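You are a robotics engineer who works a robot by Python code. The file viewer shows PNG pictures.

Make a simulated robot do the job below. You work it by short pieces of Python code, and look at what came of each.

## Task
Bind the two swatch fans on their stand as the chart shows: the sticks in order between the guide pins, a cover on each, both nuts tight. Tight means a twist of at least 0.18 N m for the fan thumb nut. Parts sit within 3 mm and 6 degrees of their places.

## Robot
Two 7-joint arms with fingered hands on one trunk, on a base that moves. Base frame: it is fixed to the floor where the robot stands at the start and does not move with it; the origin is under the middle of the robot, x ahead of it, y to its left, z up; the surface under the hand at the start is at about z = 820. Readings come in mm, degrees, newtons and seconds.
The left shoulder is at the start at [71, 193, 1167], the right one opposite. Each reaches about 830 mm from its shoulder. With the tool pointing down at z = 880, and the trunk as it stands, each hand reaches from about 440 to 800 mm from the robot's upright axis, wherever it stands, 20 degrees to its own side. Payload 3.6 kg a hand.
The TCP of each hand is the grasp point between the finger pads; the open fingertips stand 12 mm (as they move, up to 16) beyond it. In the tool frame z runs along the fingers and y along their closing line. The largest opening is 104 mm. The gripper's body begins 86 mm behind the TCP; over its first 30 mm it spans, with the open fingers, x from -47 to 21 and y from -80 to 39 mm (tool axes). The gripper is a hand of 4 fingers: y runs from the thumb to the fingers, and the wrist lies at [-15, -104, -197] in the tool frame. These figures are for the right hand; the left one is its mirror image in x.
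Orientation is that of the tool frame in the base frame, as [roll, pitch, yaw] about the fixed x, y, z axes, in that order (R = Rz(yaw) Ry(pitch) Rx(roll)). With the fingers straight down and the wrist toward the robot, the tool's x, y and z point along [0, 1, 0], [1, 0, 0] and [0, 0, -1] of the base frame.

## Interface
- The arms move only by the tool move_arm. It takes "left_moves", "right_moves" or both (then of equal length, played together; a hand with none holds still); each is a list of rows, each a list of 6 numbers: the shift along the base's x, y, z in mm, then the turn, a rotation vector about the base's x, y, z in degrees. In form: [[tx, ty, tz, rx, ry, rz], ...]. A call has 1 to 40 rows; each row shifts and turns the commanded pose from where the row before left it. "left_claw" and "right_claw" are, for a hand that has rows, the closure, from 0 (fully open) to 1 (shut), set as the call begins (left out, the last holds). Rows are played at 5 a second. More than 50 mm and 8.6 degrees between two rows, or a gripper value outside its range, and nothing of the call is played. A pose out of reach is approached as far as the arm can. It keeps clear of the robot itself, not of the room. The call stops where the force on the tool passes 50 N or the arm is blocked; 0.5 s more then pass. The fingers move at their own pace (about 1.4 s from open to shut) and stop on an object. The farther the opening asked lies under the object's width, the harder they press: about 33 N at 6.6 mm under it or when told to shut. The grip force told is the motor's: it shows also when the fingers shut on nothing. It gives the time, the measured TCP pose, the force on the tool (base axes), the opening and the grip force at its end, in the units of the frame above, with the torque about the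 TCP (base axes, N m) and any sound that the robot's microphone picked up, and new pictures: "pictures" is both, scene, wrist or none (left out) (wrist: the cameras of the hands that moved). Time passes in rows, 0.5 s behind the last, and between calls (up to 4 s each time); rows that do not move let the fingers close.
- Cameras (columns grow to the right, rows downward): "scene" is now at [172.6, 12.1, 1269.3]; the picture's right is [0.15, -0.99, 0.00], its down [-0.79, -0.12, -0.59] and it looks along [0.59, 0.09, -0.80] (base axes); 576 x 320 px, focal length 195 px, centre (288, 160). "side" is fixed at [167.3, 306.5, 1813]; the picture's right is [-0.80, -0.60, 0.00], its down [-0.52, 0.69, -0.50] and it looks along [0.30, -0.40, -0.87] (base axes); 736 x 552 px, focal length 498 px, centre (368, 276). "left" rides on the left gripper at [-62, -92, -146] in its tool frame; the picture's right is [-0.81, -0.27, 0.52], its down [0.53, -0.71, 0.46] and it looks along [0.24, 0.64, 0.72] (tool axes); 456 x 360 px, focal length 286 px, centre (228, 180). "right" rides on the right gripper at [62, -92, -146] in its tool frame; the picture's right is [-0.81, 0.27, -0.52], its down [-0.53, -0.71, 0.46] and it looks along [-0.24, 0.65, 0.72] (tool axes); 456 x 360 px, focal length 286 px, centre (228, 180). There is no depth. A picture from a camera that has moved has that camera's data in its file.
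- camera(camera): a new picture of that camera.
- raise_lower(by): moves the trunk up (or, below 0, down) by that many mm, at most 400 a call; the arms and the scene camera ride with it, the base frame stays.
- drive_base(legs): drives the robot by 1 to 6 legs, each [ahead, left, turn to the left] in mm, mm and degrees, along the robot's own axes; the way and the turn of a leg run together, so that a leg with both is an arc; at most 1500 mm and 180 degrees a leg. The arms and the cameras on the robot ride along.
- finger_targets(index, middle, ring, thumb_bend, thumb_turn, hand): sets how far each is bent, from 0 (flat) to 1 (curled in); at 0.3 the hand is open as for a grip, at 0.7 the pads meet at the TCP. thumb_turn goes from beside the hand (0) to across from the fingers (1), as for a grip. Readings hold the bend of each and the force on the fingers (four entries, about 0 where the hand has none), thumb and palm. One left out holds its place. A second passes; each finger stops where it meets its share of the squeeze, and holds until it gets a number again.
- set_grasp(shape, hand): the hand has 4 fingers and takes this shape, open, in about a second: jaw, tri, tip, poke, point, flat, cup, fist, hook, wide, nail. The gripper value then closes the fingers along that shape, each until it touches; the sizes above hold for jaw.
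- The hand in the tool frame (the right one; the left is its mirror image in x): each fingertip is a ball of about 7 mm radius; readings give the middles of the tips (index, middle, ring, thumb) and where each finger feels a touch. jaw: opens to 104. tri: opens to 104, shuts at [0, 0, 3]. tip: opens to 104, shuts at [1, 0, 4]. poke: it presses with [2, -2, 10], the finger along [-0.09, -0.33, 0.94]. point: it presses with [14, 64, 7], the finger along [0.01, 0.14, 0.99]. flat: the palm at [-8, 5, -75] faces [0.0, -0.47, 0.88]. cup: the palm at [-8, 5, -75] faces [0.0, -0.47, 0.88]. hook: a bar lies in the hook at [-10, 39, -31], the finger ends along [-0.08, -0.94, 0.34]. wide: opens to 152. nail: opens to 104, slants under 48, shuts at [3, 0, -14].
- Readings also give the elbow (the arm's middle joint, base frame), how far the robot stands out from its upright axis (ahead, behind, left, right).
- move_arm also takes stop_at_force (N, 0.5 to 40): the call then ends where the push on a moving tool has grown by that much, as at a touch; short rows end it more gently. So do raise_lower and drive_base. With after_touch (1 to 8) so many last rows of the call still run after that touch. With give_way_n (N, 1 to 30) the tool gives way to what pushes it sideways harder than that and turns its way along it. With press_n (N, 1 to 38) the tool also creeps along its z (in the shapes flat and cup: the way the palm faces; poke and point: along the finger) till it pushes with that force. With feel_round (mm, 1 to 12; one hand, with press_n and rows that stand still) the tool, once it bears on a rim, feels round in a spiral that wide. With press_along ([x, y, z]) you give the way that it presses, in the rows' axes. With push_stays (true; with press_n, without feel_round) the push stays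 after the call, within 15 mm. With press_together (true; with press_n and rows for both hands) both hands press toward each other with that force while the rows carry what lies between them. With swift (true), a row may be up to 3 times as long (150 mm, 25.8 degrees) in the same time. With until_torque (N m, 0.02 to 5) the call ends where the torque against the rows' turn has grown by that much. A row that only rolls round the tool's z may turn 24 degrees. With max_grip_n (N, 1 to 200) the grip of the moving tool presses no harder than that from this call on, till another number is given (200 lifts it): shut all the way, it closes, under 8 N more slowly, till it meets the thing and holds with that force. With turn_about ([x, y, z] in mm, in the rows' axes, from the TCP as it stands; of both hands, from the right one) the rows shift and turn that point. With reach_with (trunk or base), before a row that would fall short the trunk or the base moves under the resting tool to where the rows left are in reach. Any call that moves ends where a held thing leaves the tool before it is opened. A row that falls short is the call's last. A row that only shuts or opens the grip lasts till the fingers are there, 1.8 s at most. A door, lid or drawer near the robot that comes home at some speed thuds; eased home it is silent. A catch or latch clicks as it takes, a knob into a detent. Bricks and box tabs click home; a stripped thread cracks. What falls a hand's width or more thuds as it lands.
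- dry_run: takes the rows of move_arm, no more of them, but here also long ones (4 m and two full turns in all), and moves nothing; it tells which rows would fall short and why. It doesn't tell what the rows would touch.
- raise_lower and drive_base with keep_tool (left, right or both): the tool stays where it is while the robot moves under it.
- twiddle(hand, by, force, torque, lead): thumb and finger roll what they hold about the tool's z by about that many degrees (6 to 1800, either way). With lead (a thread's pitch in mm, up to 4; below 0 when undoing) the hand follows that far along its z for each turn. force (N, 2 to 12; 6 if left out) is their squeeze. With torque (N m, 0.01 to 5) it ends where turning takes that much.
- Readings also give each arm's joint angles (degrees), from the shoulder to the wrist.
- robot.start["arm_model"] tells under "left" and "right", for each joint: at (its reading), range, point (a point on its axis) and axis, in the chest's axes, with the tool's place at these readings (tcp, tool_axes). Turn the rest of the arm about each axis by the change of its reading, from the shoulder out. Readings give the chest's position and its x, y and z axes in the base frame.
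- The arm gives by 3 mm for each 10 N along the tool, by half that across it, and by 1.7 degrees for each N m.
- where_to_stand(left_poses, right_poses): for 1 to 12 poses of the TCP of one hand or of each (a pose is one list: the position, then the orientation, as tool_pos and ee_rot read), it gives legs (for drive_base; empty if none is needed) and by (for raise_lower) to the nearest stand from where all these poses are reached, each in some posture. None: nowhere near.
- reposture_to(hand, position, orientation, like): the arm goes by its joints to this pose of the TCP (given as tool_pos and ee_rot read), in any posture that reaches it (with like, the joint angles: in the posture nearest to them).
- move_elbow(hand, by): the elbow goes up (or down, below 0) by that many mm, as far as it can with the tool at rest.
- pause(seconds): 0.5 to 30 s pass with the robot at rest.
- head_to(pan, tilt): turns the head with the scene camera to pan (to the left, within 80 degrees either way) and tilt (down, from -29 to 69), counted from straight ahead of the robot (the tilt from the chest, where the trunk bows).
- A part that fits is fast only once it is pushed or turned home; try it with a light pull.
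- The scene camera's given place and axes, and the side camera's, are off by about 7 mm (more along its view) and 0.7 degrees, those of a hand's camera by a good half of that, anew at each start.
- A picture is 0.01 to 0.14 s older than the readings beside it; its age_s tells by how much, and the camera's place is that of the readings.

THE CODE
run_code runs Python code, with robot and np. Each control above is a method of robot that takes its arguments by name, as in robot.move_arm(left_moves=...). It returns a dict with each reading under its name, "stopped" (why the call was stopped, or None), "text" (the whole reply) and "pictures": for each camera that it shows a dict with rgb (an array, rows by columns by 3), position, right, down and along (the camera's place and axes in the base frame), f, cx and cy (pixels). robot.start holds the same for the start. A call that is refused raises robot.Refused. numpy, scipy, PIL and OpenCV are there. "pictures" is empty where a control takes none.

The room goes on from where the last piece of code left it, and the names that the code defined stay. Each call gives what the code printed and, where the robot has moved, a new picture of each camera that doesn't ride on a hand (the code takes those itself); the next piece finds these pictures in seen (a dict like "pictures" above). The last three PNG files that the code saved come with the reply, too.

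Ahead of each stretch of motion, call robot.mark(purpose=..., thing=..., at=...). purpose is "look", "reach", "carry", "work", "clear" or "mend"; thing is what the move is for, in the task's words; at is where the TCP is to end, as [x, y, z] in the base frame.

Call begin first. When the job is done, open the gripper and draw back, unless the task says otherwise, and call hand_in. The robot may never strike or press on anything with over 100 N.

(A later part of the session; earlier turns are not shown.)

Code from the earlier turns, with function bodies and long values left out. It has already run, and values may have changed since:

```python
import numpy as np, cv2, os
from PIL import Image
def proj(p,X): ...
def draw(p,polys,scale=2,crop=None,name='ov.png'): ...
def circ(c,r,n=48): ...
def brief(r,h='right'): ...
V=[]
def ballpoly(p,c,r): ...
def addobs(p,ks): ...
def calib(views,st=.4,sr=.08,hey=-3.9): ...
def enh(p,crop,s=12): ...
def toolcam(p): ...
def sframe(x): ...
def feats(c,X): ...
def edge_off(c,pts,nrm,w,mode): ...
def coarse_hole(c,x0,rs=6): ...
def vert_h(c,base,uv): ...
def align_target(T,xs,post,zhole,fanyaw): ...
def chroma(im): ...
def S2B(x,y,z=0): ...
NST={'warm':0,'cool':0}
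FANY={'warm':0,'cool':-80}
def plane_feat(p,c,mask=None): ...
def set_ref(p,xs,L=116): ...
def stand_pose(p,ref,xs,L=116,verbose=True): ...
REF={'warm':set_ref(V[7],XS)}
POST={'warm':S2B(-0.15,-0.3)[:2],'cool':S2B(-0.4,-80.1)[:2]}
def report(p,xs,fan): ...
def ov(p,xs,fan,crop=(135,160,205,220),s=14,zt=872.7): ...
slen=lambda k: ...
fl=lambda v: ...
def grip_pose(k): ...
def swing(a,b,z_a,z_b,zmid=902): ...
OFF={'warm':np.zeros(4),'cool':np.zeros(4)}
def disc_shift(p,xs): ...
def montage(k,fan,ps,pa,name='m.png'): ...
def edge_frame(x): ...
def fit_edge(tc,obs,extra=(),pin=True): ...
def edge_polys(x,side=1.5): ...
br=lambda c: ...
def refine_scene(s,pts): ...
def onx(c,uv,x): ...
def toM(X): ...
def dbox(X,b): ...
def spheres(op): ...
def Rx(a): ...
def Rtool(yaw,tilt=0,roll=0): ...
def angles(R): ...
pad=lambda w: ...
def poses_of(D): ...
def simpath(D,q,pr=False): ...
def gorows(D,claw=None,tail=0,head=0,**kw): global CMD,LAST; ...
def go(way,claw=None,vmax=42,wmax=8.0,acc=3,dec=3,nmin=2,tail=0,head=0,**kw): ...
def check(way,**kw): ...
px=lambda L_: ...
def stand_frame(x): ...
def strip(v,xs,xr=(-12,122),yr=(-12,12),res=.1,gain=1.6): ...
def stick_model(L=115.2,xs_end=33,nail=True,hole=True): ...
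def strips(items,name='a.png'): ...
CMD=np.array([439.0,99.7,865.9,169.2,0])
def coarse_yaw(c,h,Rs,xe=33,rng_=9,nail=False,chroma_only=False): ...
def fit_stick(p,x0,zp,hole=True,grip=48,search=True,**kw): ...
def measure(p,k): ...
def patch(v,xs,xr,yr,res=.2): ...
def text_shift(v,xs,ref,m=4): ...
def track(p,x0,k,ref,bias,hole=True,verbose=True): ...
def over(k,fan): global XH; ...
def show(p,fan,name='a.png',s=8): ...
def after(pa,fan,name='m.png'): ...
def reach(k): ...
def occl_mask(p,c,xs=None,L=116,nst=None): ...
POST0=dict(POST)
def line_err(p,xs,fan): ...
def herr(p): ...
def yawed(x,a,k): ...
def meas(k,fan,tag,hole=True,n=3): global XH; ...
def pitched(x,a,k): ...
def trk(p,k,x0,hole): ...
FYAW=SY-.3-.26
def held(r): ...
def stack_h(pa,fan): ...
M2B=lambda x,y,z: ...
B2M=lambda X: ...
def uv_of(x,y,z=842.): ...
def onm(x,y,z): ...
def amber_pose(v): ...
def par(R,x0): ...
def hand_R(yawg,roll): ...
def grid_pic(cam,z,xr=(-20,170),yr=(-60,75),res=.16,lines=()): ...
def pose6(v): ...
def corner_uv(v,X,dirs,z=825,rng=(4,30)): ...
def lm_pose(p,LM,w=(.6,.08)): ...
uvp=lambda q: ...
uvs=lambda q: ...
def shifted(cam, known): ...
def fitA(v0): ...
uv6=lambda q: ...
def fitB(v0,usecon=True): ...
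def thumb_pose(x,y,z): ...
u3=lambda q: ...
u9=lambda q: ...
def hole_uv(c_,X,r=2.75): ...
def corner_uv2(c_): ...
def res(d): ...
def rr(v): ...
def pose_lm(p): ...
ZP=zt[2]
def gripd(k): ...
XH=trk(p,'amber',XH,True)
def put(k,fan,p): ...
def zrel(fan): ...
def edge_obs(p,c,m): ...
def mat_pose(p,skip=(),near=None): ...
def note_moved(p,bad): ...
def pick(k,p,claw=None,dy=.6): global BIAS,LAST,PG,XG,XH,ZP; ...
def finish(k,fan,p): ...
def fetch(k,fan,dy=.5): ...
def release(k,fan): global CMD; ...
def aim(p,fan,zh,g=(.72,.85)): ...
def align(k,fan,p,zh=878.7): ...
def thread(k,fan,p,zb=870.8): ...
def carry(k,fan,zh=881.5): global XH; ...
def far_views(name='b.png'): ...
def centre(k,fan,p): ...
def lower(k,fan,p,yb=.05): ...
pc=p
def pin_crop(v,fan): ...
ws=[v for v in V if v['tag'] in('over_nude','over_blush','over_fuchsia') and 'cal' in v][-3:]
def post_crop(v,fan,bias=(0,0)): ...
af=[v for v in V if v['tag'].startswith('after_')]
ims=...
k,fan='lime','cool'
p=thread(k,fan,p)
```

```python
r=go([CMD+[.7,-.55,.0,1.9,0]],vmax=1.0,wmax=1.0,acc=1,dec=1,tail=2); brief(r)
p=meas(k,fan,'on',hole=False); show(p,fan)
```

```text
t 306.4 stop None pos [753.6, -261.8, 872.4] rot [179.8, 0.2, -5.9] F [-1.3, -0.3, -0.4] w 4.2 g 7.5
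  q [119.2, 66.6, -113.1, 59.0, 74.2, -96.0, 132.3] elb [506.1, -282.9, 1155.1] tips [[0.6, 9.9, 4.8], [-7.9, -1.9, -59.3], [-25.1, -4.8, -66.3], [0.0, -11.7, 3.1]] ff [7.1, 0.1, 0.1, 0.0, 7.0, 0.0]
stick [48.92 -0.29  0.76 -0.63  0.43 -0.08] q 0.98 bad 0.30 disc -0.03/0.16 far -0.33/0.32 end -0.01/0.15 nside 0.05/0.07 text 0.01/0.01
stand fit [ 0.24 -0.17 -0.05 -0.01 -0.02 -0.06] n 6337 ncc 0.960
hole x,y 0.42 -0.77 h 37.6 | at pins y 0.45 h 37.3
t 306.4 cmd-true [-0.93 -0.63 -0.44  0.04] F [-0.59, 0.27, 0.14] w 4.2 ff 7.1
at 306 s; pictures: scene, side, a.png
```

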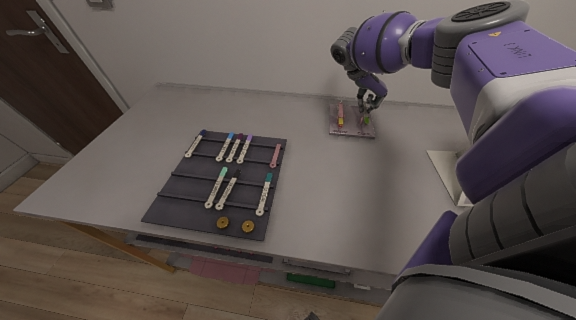

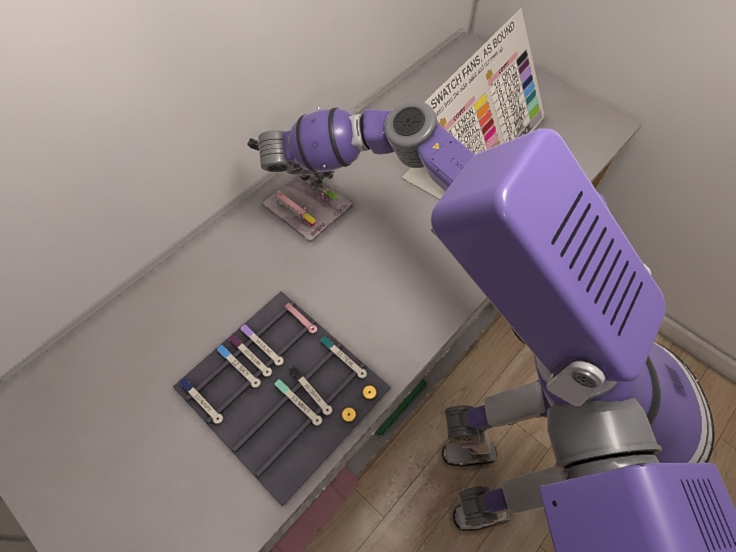

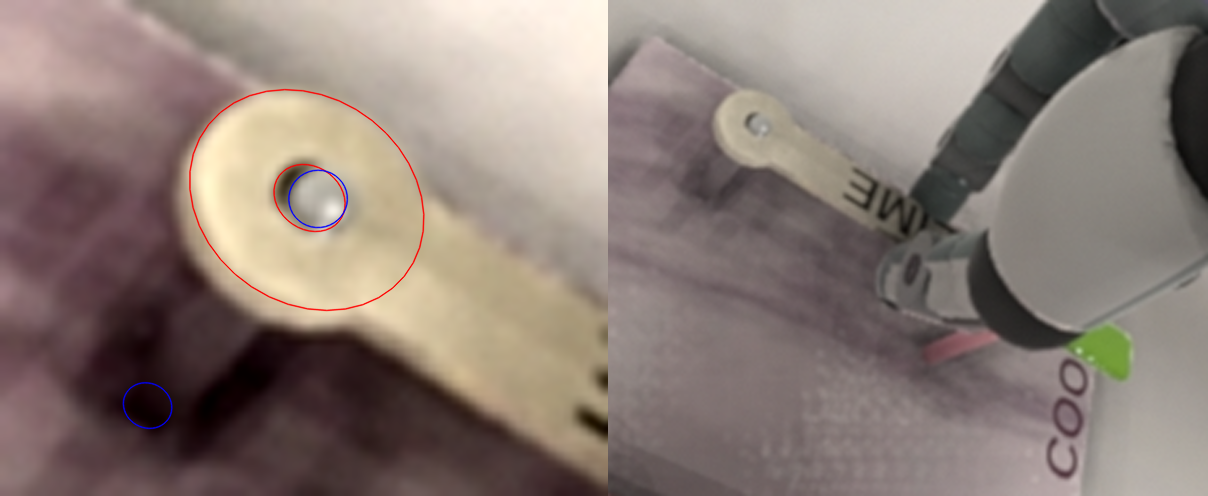

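```python
pa=finish(k,fan,p)
```

```text
corr [-0.25  0.05 -1.    0.25  0.  ]
t 309.6 stop None pos [755.0, -262.3, 845.0] rot [179.9, 0.2, -5.9] F [-0.5, -0.1, 0.1] w 4.1 g 6.7
  q [114.9, 65.0, -112.6, 56.5, 75.3, -92.5, 132.9] elb [505.8, -274.8, 1143.6] tips [[0.6, 9.9, 4.8], [-7.9, -1.9, -59.3], [-25.1, -4.8, -66.3], [0.0, -11.7, 3.1]] ff [7.4, 0.1, 0.0, 0.0, 7.0, 0.1]
stick [48.34 -0.69 -4.26 -0.04  6.43  0.06] q 0.98 bad 0.54 disc 0.15/0.24 far 0.11/0.08 end -0.02/0.20 nside -0.01/0.07 text 0.00/0.01
stand fit [ 0.21  0.02  0.47  0.   -0.04 -0.01] n 5201 ncc 0.961
hole x,y 0.28 -0.22 h 15.9 | at pins y 0.20 h 7.4
t 309.6 cmd-true [-1.17 -0.4  -0.22  0.3 ] F None w 4.1 ff 7.4
stand fit [-0.74  0.82  0.2   0.04 -0.02 -0.06] n 5178 ncc 0.963
t 311.8 stop None pos [754.8, -263.7, 890.4] rot [179.9, 0.1, -5.9] F [0.6, 0.0, -1.1] w 17.4 g 0.1
  q [124.1, 67.9, -115.1, 61.3, 74.0, -98.4, 132.0] elb [500.8, -290.1, 1163.2] tips [[0.1, 16.3, 3.8], [-9.0, -3.5, -47.5], [-25.1, -7.2, -55.5], [0.2, -17.2, 2.7]] ff [0.0, 0.1, 0.1, 0.0, 0.0, 0.0]
at 312 s; pictures: scene, side, a.png, m.png
```

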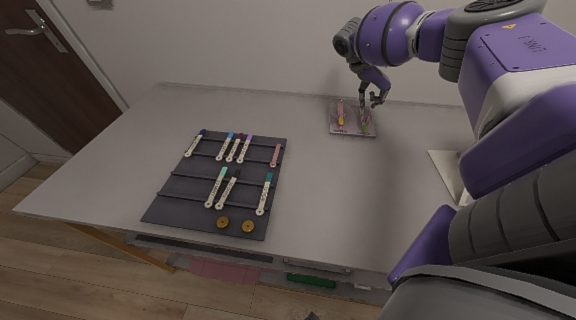

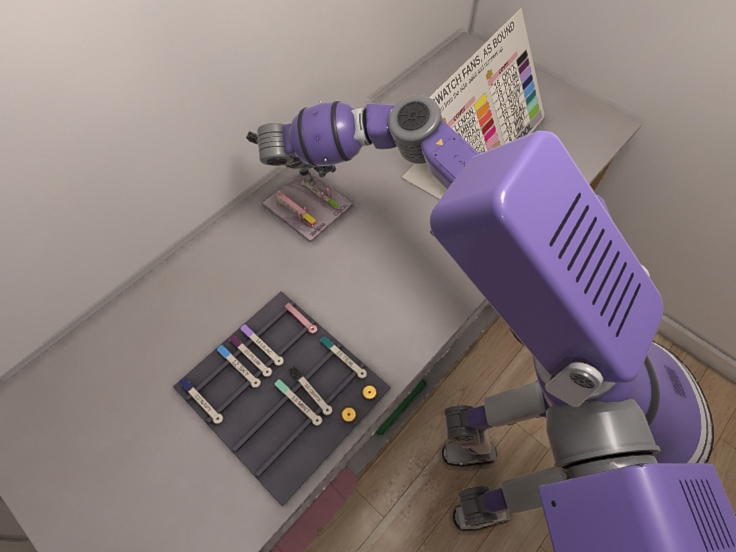

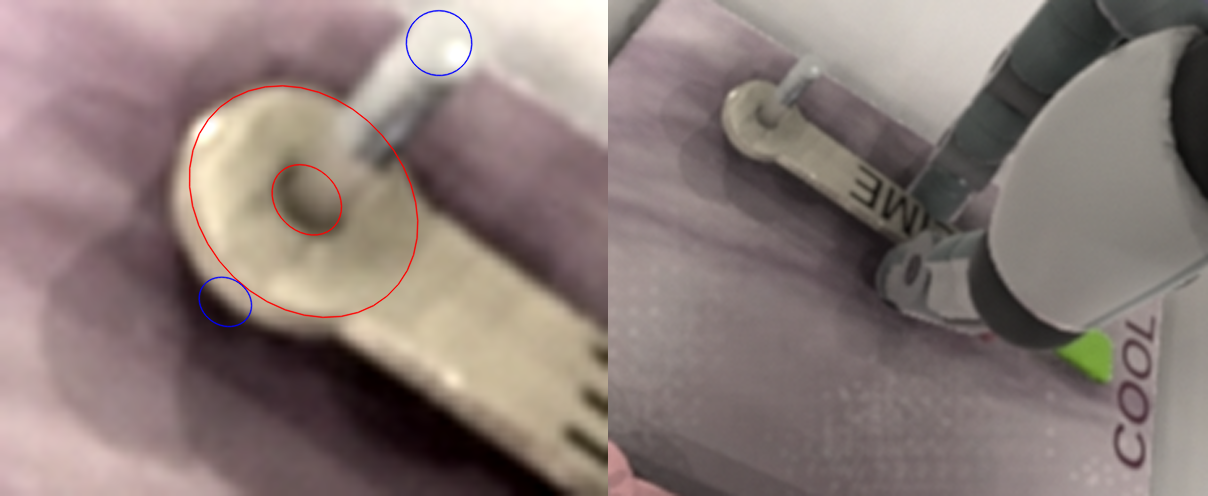

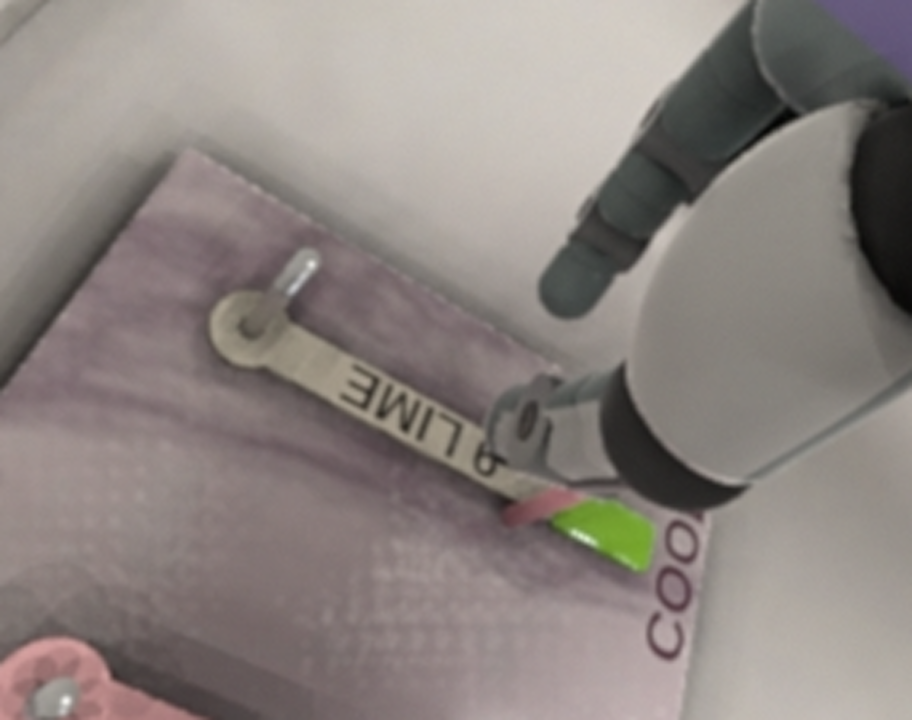

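```python
POST['cool']=np.array(S2B(-.25,-80.2))[:2]; OFF['cool']=np.array([-1.2,-.4,-.4,.05])
p=fetch('mint','cool',dy=1.2)
```

```text
t 317.4 stop None pos [443.9, 172.0, 864.0] rot [-180.0, 0.2, 174.5] F [-0.9, 0.2, -0.2] w 17.4 g 0.1
  q [128.3, 47.1, -123.3, 117.8, 52.9, -34.4, 49.6] elb [519.4, -177.9, 1191.7] tips [[0.1, 16.3, 3.8], [-9.0, -3.5, -47.5], [-25.1, -7.2, -55.5], [0.2, -17.2, 2.7]] ff [0.1, 0.0, 0.0, 0.0, 0.0, 0.1]
mat fit [-0.89  0.2  -0.26  0.01  0.02 -0.1 ] n 1 ['left', 'near'] off: {'onyx': [0.2, 4.2]}
mint hole off [0.53 0.06] r 9.28 e 0.09 dyaw -0.19
corr [ -0.13   1.45 -22.55  -0.21   0.  ]
mat fit [-0.26 -0.07  0.82 -0.02 -0.03  0.01] n 1 ['left', 'near'] off: {'onyx': [0.3, 4.5]}
pinch error [-0.31 -1.46 -0.19]
t 319.9 grip w 11.4 ff [5.2, 0.0, 0.0, 0.1, 5.2, 0.1] touch [[0.4, 5.5, 2.5], None, None, [-0.1, -6.4, 2.3]] F [-0.05, -0.15, 0.16]
mat fit [-0.32 -0.12  0.4  -0.02 -0.03  0.  ] n 1 ['left', 'near'] off: {}
stick [48.96 -0.34  1.19  0.04  0.    0.28] hole -0.03/0.03 disc 0.18/0.04 far 0.09/0.05 end -0.23/0.07 nside 0.09/0.19
ZP 1.17 by readings 0.83
XG [48.96 -0.34  1.19  0.04  0.    0.28]
t 326.3 stop None pos [752.4, -259.8, 882.2] rot [179.9, 0.1, -5.1] F [0.6, -0.1, -0.7] w 9.7 g 6.8
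  q [122.4, 67.6, -115.4, 61.4, 74.3, -96.8, 132.4] elb [504.4, -286.4, 1161.6] tips [[1.4, 11.5, 4.0], [-9.6, -2.1, -59.0], [-24.9, -3.9, -65.1], [1.1, -11.3, 3.5]] ff [5.5, 0.0, 0.1, 0.0, 5.5, 0.0]
stick [49.61  1.06  0.62 -0.93  0.66 -0.16] q 0.98 bad 0.42 hole 0.02/0.06 disc -0.04/0.16 far -0.21/0.20 end -0.09/0.13 nside 0.06/0.06 text 0.00/0.02
stand fit [-0.08 -0.93  0.62 -0.02 -0.01 -0.08] n 5156 ncc 0.961
hole x,y -0.73 -0.65 h 48.6 | at pins y 0.00 h 47.8
t 326.3 cmd-true [-0.29 -0.83 -0.5   0.14] F [0.27, 0.24, -0.51] w 9.7 ff 5.5
at 326 s; pictures: scene, side, a.png
```

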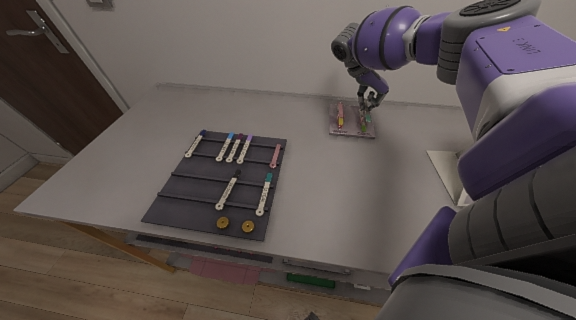

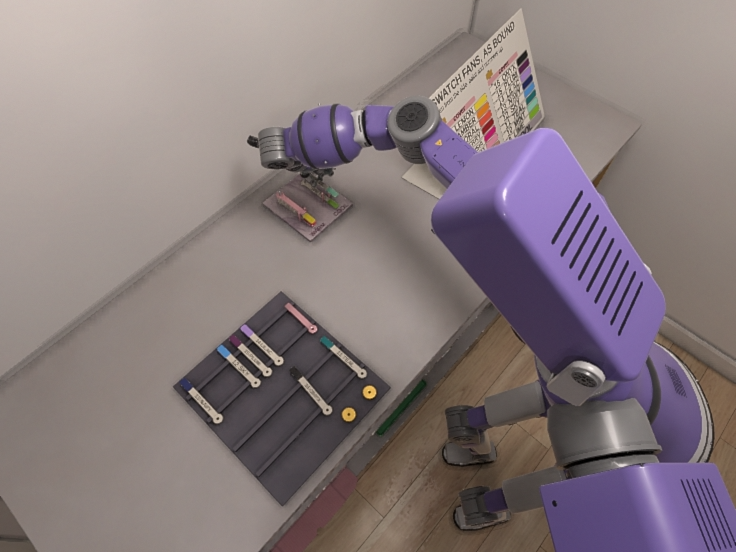

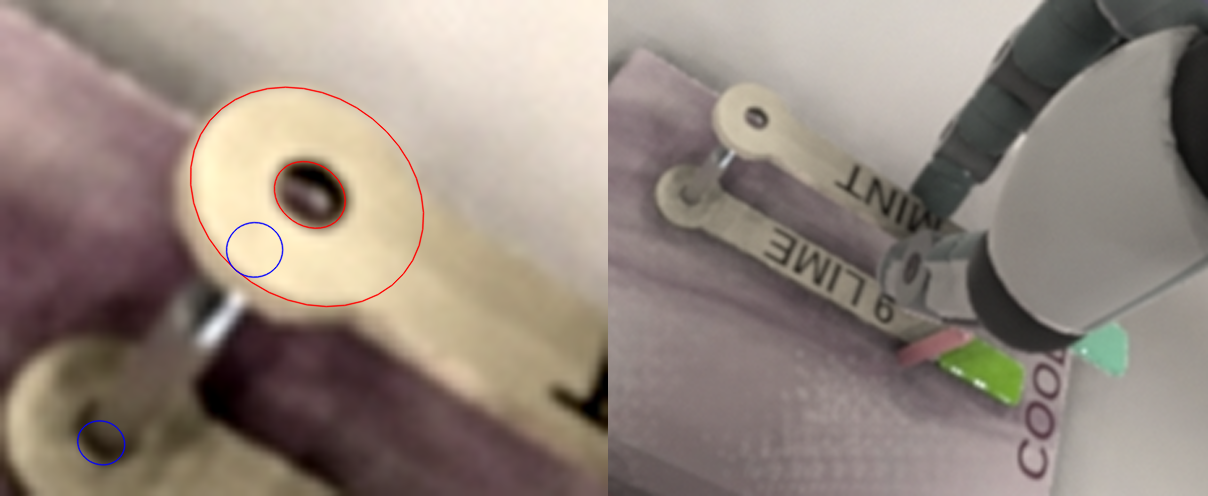

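```python
def put(k,fan,p):
    assert p['ncc']>.85
    if herr(p)>.5 or abs(p['E'][1][1])>.9 or p['E'][0][2]>48.5: p=align(k,fan,p)
    if herr(p)>1.35: p=align(k,fan,p,878.2)
    show(p,fan); assert herr(p)<1.5; pit=XH[4]
    p=thread(k,fan,p,870.8+np.clip(XH[4]-.5,0,1.5)*1.2); show(p,fan)
    if XH[4]-pit>3 and p['E'][0][2]>41 and herr(p)<2.6:
        print('rim on the post tip'); t,R=p['T']; d=aim(p,fan,(t+R@sframe(XH)[0])[2])-CMD; d[3]*=.8; print(d)
        r=go([CMD+d],vmax=1.0,wmax=1.0,acc=1,dec=1,tail=2); p=meas(k,fan,'on',hole=False); show(p,fan)
    assert herr(p)<1.4 and abs(XH[4]-pit)<3.5 and p['E'][0][2]<41.5, 'not on the post?'
    return finish(k,fan,p)
pa=put('mint','cool',p)
```

```text
corr [ 0.53  0.13 -3.4   0.49  0.  ]
stick [49.37 -0.75  0.44  0.98  0.88 -0.02] q 0.98 bad 0.32 hole -0.00/0.05 disc 0.04/0.09 far -0.17/0.26 end -0.05/0.09 nside 0.02/0.05 text -0.01/0.03
stand fit [ 0.78 -0.37  0.47 -0.02  0.01 -0.05] n 5171 ncc 0.965
hole x,y -0.06 1.37 h 45.5 | at pins y -1.27 h 44.5
t 327.4 cmd-true [-0.66 -0.35 -0.68  0.09] F [0.15, 0.24, 0.03] w 7.8 ff 5.7
corr [ 0.05  0.28 -0.85 -1.97  0.  ]
stick [49.2  -1.44  0.44  1.75  0.89  0.02] q 0.97 bad 0.38 hole -0.01/0.05 disc 0.08/0.10 far -0.13/0.30 end -0.01/0.08 nside 0.05/0.05 text -0.02/0.05
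stand fit [-0.05 -0.32 -0.09  0.01 -0.02  0.  ] n 5168 ncc 0.968
hole x,y -0.21 0.39 h 44.0 | at pins y -0.86 h 43.0
t 328.3 cmd-true [-0.59  0.04 -0.05 -0.07] F [0.32, -0.11, 0.28] w 7.8 ff 5.8
corr [ 0.17  0.33 -6.29 -0.93  0.  ]
stick [49.31 -1.35  0.5   1.58  0.79  0.  ] q 0.99 bad 0.15 disc 0.00/0.08 far -0.08/0.35 end 0.02/0.08 nside -0.00/0.07 text 0.00/0.00
stand fit [ 0.07  0.22  0.22  0.01 -0.02 -0.02] n 5136 ncc 0.964
hole x,y -0.39 0.61 h 37.6 | at pins y 0.86 h 36.6
t 329.6 cmd-true [-0.22 -0.63  0.08 -0.06] F [0.1, 0.23, -0.17] w 7.8 ff 5.7
corr [ 0.2  -0.51 -2.    0.11  0.  ]
stick [49.25 -0.99  0.33  1.33  0.99 -0.04] q 0.99 bad 0.28 disc 0.03/0.17 far -0.16/0.24 end -0.04/0.12 nside 0.03/0.07 text 0.01/0.00
stand fit [ 0.68  0.31 -0.1   0.01 -0.02 -0.04] n 5163 ncc 0.963
hole x,y 0.55 -0.52 h 36.8 | at pins y 0.08 h 35.5
t 330.5 cmd-true [-0.95 -0.28 -0.9   0.07] F [-0.94, -0.23, -0.2] w 8.4 ff 6.0
corr [-0.32  0.14 -1.    0.22  0.  ]
t 333.3 stop None pos [753.7, -260.7, 843.8] rot [179.9, 0.1, -7.4] F [-1.3, -0.4, 0.9] w 8.5 g 6.4
  q [118.9, 63.9, -119.4, 55.9, 79.4, -91.4, 134.1] elb [511.4, -270.2, 1150.8] tips [[1.4, 11.5, 4.0], [-9.6, -2.1, -59.0], [-24.9, -3.9, -65.1], [0.2, -11.8, 3.0]] ff [6.7, 0.0, 0.0, 0.1, 6.1, 0.1]
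stick [48.95 -0.28 -2.25  0.74  4.03  0.18] q 0.99 bad 0.46 disc 0.21/0.11 far 0.29/0.06 end 0.01/0.23 nside -0.11/0.10 text -0.01/0.03
stand fit [ 0.62 -0.64  0.95  0.01  0.01 -0.  ] n 4743 ncc 0.965
hole x,y 0.50 -0.91 h 13.8 | at pins y 0.45 h 8.6
t 333.3 cmd-true [-1.18 -0.13 -0.4   0.28] F None w 8.5 ff 6.7
stand fit [-0.69 -0.51  0.68 -0.    0.02 -0.06] n 5155 ncc 0.957
t 335.6 stop None pos [755.8, -260.6, 891.7] rot [179.9, 0.1, -7.4] F [0.4, -0.4, 0.2] w 17.1 g 0.0
  q [125.3, 66.7, -117.4, 59.6, 75.9, -98.3, 132.6] elb [504.4, -284.7, 1166.7] tips [[-0.1, 16.4, 3.5], [-8.1, -4.2, -48.6], [-24.8, -7.8, -55.4], [-0.3, -15.9, 2.6]] ff [0.0, 0.0, 0.1, 0.0, 0.1, 0.1]
at 336 s; pictures: scene, side, a.png, m.png
```

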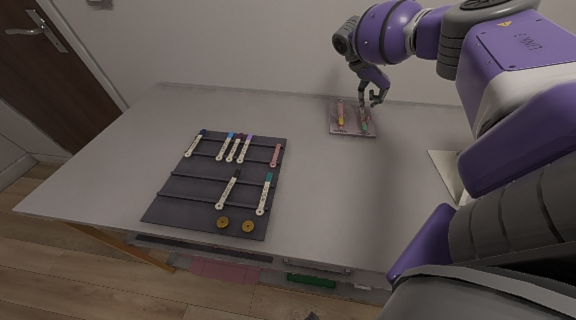

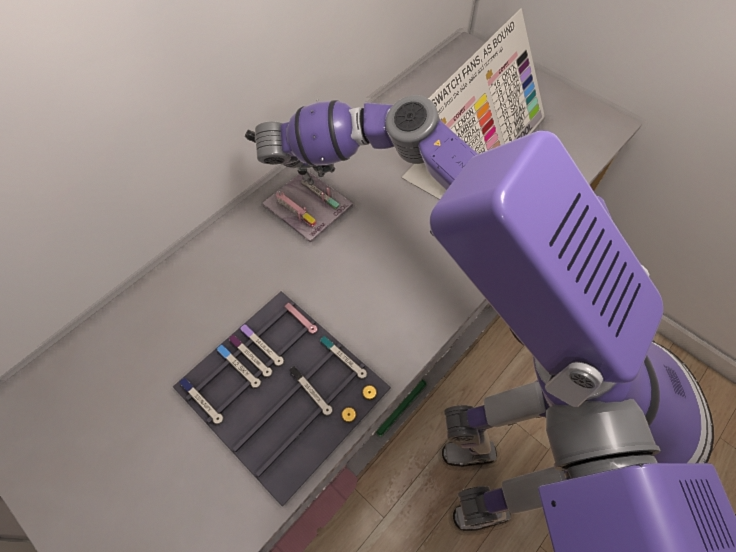

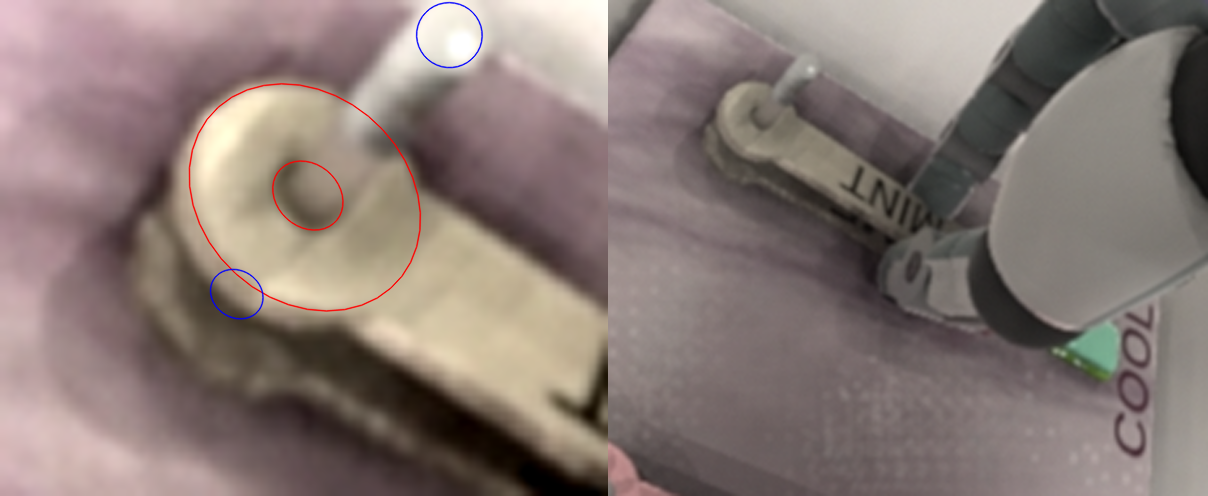

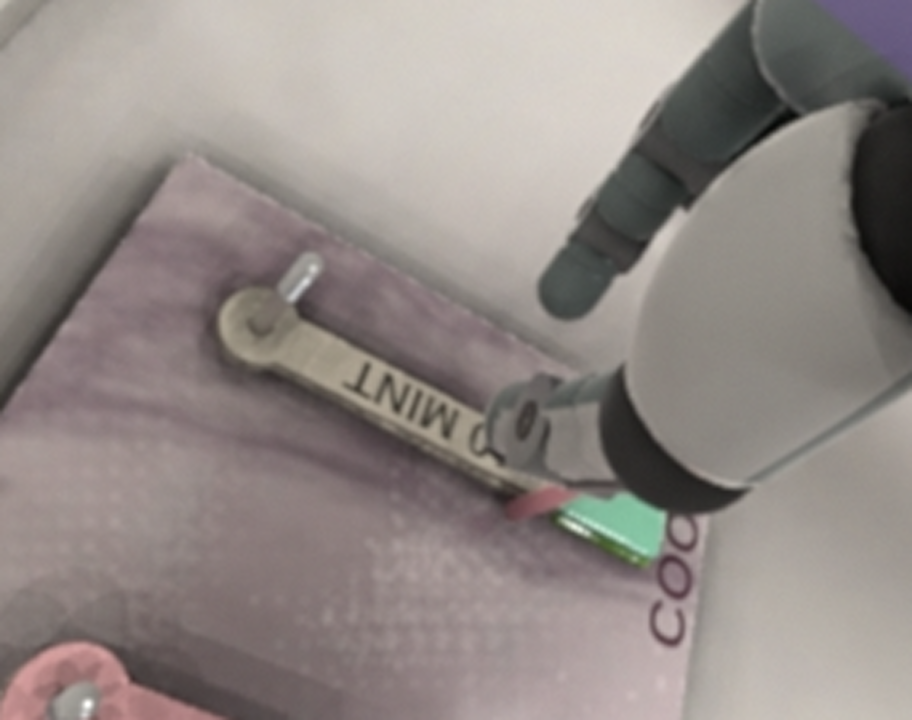

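```python
def lower(k,fan,p,yb=.05):
    t,R=p['T']; zh=(t+R@sframe(XH)[0])[2]
    a=align_target(p['T'],XH,POST[fan],zh-1.0,FYAW); d=a-CMD; d[1]+=yb; d[[0,1]]*=.6; d[3]=np.clip(d[3]*.5,-.25,.25); a=CMD+d; print('corr',d)
    zs=CMD[2]-(p['E'][1][2]-28.0); ze=zrel(fan)+(ZP-1.3)+np.clip(p['off'][2],-1.5,.5)*.6
    if NST[fan]<2: ze=max(ze,845.2+np.clip(p['off'][2],-1.5,.5)*.5)
    Z=[a[2]]
    while Z[-1]>ze+1e-6:
        st=1.5 if Z[-1]>zs else min(3.2,(Z[-2]-Z[-1])*1.5 if len(Z)>1 else 2.,max(2.,(Z[-1]-ze)*.6))
        Z.append(max(ze,Z[-1]-st))
    D=np.array([pad(CMD)]+[pad([a[0]-min(.3,.02*(a[2]-z)),a[1]+min(.2,.008*(a[2]-z)),z,a[3],0]) for z in Z])
    r=gorows(D,tail=1,stop_at_force=3.2); brief(r)
    return meas(k,fan,'down',hole=False)
OFF['cool']=np.array([-.8,-.4,-.4,.05])
p=fetch('teal','cool',dy=.3)
```

```text
t 341.2 stop None pos [431.1, 44.7, 863.9] rot [179.9, 0.2, 173.7] F [0.4, -0.2, -0.7] w 17.3 g 0.1
  q [127.2, 75.0, -124.4, 137.2, 48.7, -38.5, 37.7] elb [489.3, -329.0, 1161.4] tips [[-0.6, 14.6, 3.9], [-8.7, -4.3, -48.3], [-24.8, -7.8, -55.4], [-0.3, -15.9, 2.6]] ff [0.0, 0.1, 0.0, 0.0, 0.1, 0.1]
mat fit [-0.32 -0.58 -0.21  0.    0.    0.01] n 0 ['near'] off: {'cover2': [0.2, -1.9]}
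teal hole off [ 0.09 -0.24] r 9.32 e 0.10 dyaw -0.23
corr [ -1.26   1.14 -23.08   0.36   0.  ]
mat fit [-0.06 -0.6  -0.26 -0.01  0.   -0.04] n 0 ['near'] off: {}
pinch error [ 0.59 -0.42  0.82]
t 343.7 grip w 9.0 ff [5.9, 0.0, 0.0, 0.1, 5.8, 0.0] touch [[0.9, 5.9, 4.3], None, None, [-0.3, -6.0, 2.9]] F [-0.01, -0.02, 0.47]
mat fit [-0.09 -0.6  -0.25 -0.   -0.   -0.  ] n 0 ['near'] off: {}
stick [48.23 -0.53  0.42  0.32  0.    0.29] hole -0.03/0.04 disc 0.21/0.04 far 0.08/0.04 end -0.48/0.14 nside 0.07/0.12
ZP 0.38 by readings 0.81
XG [48.23 -0.53  0.42  0.32  0.    0.29]
t 350.1 stop None pos [752.8, -262.3, 882.2] rot [179.7, 0.1, -5.0] F [0.1, -0.5, -0.5] w 7.9 g 6.6
  q [125.5, 67.1, -119.7, 61.4, 75.9, -95.9, 132.3] elb [505.5, -286.8, 1166.2] tips [[1.3, 11.3, 3.9], [-8.2, -2.2, -58.9], [-25.8, -4.5, -64.6], [1.1, -11.6, 2.5]] ff [6.2, 0.1, 0.0, 0.1, 6.2, 0.1]
stick [48.97 -1.07 -0.82  1.22  1.43 -0.14] q 0.98 bad 0.38 hole 0.01/0.02 disc -0.01/0.19 far -0.28/0.23 end -0.02/0.18 nside 0.06/0.07 text 0.01/0.00
stand fit [ 0.33  0.25 -0.41 -0.03  0.04 -0.  ] n 5162 ncc 0.968
hole x,y -0.04 1.04 h 49.2 | at pins y -1.49 h 47.4
t 350.1 cmd-true [-0.42 -0.1  -0.43 -0.16] F [-0.05, -0.06, -0.25] w 7.9 ff 6.2
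at 350 s; pictures: scene, side, a.png
```

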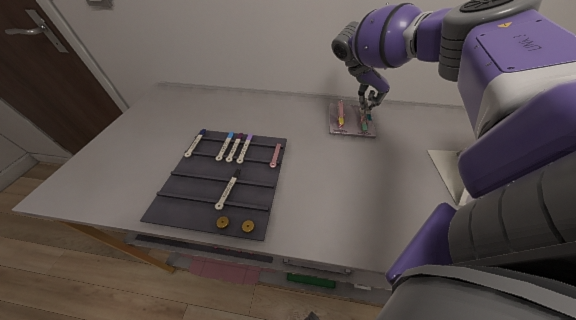

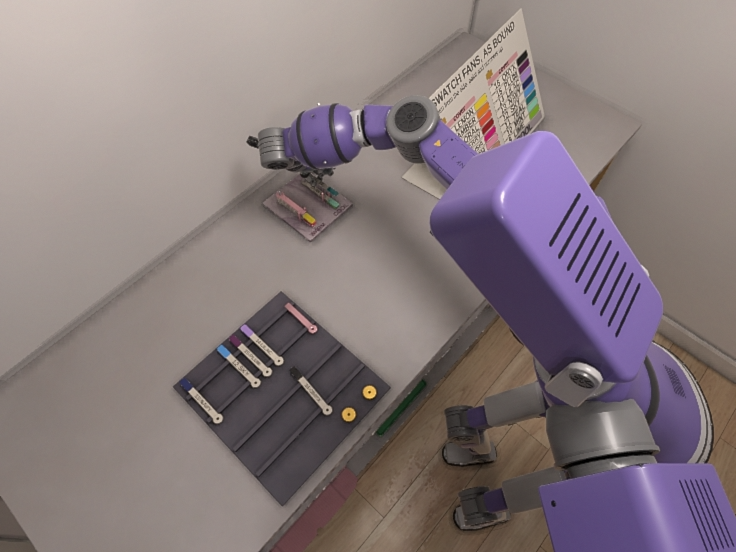

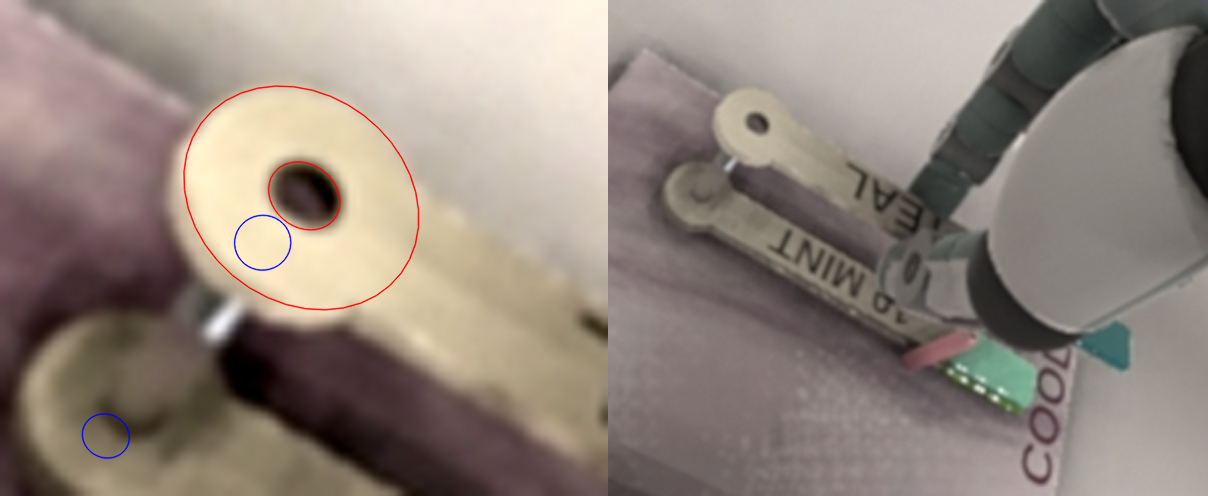

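```python
ZP=.55
pa=put('teal','cool',p)
```

```text
corr [ 0.05  0.49 -4.   -1.89  0.  ]
stick [48.92 -0.93 -0.61  1.18  1.36 -0.12] q 0.98 bad 0.36 hole 0.01/0.02 disc 0.02/0.18 far -0.27/0.26 end 0.01/0.16 nside 0.07/0.09 text 0.02/0.00
stand fit [-0.13  0.27  0.39 -0.01 -0.02 -0.02] n 5141 ncc 0.963
hole x,y 0.16 -0.35 h 44.7 | at pins y 0.23 h 43.0
t 351.2 cmd-true [-0.66 -0.29 -0.1   0.23] F [-0.46, 0.33, -0.09] w 7.9 ff 6.2
corr [-0.12 -0.   -6.33  0.43  0.  ]
stick [48.49  1.94 -4.73 -2.47  6.28  0.06] q 0.95 bad 0.54 disc 0.28/0.12 far -0.10/0.35 end -0.06/0.09 nside -0.11/0.05 text 0.01/0.04
stand fit [-0.16  0.39 -0.11  0.01 -0.   -0.04] n 5045 ncc 0.963
hole x,y -0.27 -2.89 h 43.0 | at pins y 1.76 h 34.7
t 352.5 cmd-true [-0.69  0.02 -0.62  0.1 ] F [-0.31, -0.23, 0.49] w 9.2 ff 6.8
Traceback (most recent call last):
  File "code155", line 3, in <module>
    pa=put('teal','cool',p)
  File "code153", line 11, in put
    assert herr(p)<1.4 and abs(XH[4]-pit)<3.5 and p['E'][0][2]<41.5, 'not on the post?'
           ^^^^^^^^^^^^^^^^^^^^^^^^^^^^^^^^^^^^^^^^^^^^^^^^^^^^^^^^
AssertionError: not on the post?
at 353 s; pictures: scene, side, a.png
```

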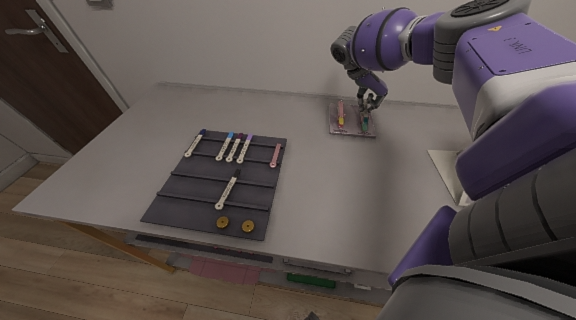

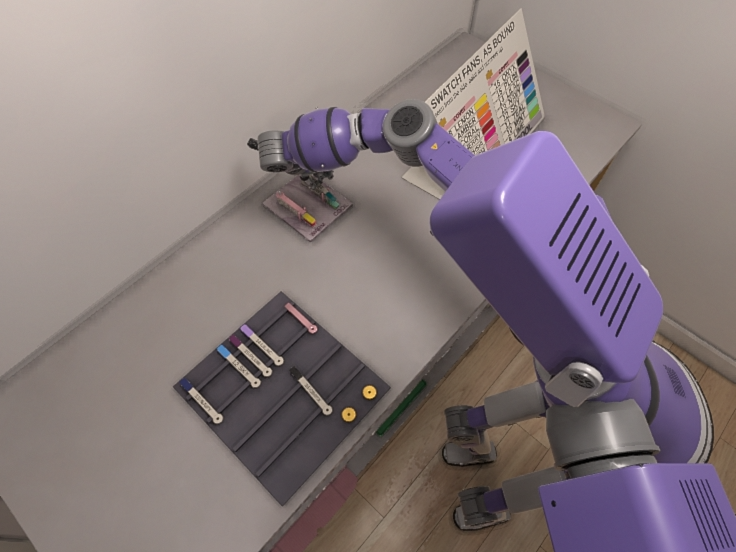

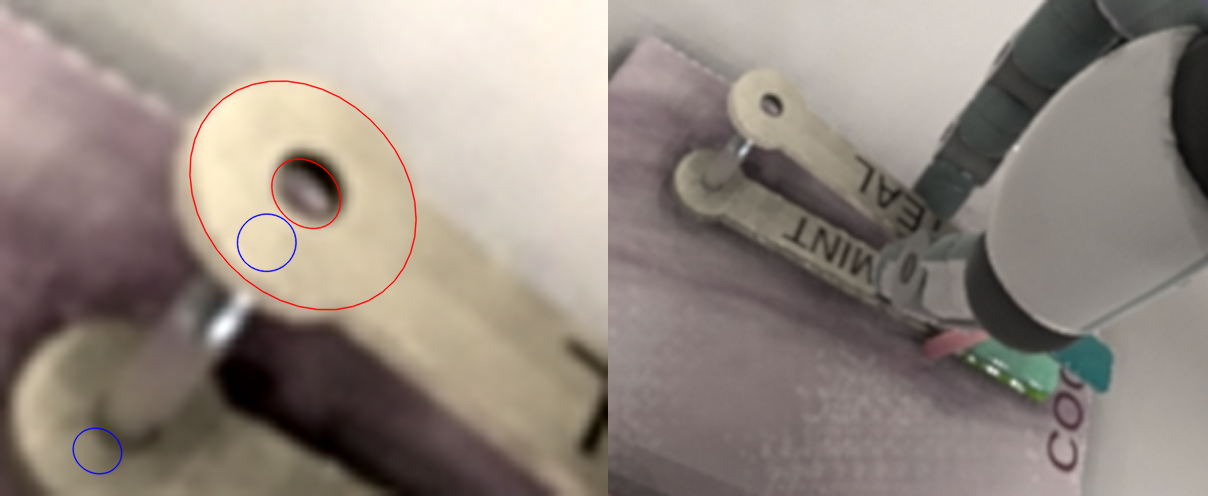

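```python
k,fan='teal','cool'
r=go([CMD+[.15,0,.0,2.8,0]],vmax=1.0,wmax=1.0,acc=1,dec=1,tail=2); brief(r)
p=meas(k,fan,'on',hole=False); show(p,fan)
```

```text
t 353.6 stop None pos [753.8, -262.2, 871.5] rot [179.8, 0.1, -4.3] F [-0.4, 0.4, 0.5] w 9.2 g 7.4
  q [123.8, 67.0, -119.3, 61.4, 75.8, -94.5, 132.3] elb [503.4, -286.2, 1162.6] tips [[0.5, 10.8, 4.3], [-8.2, -2.2, -58.9], [-25.8, -4.5, -64.6], [0.7, -11.7, 2.8]] ff [6.8, 0.0, 0.0, 0.0, 6.8, 0.1]
stick [48.78  1.22 -0.61 -1.81  1.35  0.02] q 0.98 bad 0.43 disc 0.19/0.13 far -0.17/0.37 end 0.13/0.12 nside -0.07/0.09 text 0.00/0.01
stand fit [-0.45  0.49 -0.04 -0.   -0.02  0.01] n 5100 ncc 0.954
hole x,y -0.37 -0.16 h 38.8 | at pins y 0.28 h 37.1
t 353.6 cmd-true [-0.21  0.13 -0.56  0.36] F [0.03, -0.05, -0.04] w 9.2 ff 6.8
at 354 s; pictures: scene, side, a.png
```

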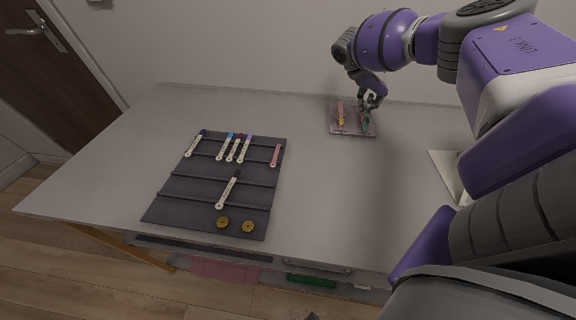

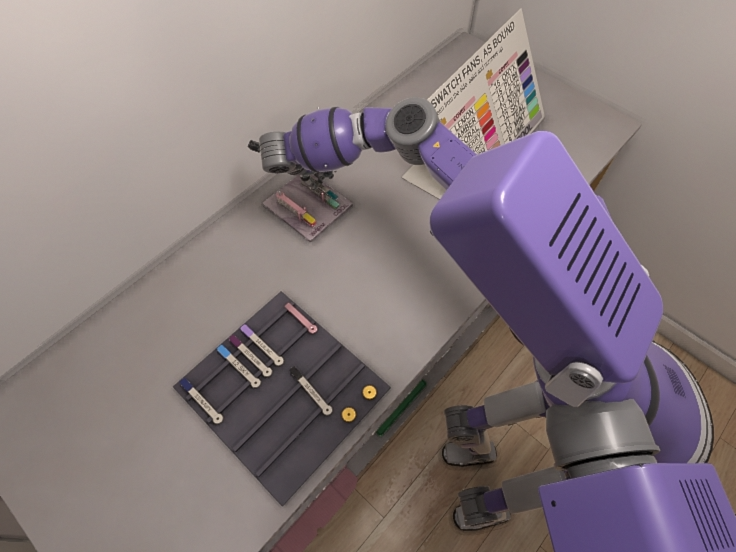

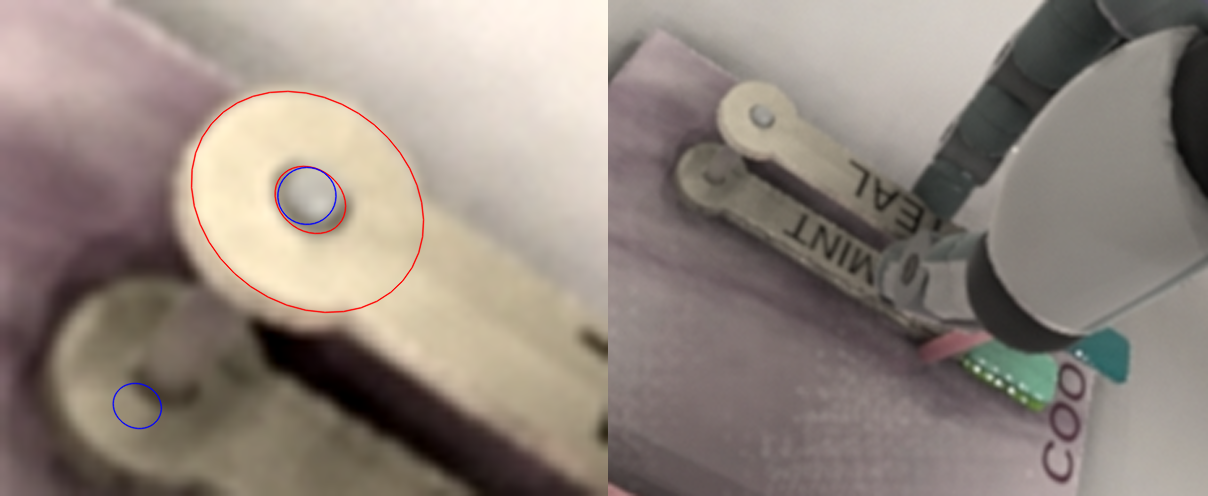

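```python
pa=finish(k,fan,p)
```

```text
corr [ 0.21 -0.06 -1.    0.16  0.  ]
t 356.8 stop None pos [753.6, -261.3, 843.8] rot [179.8, 0.1, -3.8] F [1.3, -0.1, 0.8] w 9.2 g 7.2
  q [119.3, 65.5, -118.8, 59.2, 76.7, -90.7, 132.8] elb [506.0, -279.5, 1148.3] tips [[0.5, 10.8, 4.3], [-8.2, -2.2, -58.9], [-25.8, -4.5, -64.6], [0.4, -11.7, 2.4]] ff [6.9, 0.0, 0.1, 0.0, 6.5, 0.0]
stick [48.19  1.71 -0.88 -2.23  1.69  0.13] q 0.99 bad 0.46 disc 0.22/0.13 far 0.27/0.07 end 0.01/0.15 nside -0.08/0.12 text 0.00/0.04
stand fit [ 0.54 -0.16  0.28 -0.02 -0.02  0.02] n 4683 ncc 0.946
hole x,y -0.52 -0.22 h 11.7 | at pins y 0.16 h 9.5
t 356.8 cmd-true [-0.71  0.25 -0.65  0.06] F None w 9.2 ff 6.9
stand fit [-1.29 -0.74 -0.03 -0.03  0.04  0.01] n 5123 ncc 0.953
t 359.2 stop None pos [755.6, -261.0, 891.8] rot [179.8, 0.1, -3.8] F [-1.0, -0.2, 0.4] w 17.3 g 0.1
  q [125.6, 68.5, -116.6, 63.1, 73.4, -97.8, 131.0] elb [498.9, -293.6, 1168.9] tips [[-0.1, 15.0, 3.9], [-7.8, -3.7, -48.1], [-25.1, -7.4, -55.9], [-0.6, -16.8, 2.6]] ff [0.0, 0.1, 0.0, 0.0, 0.1, 0.0]
at 359 s; pictures: scene, side, a.png, m.png
```

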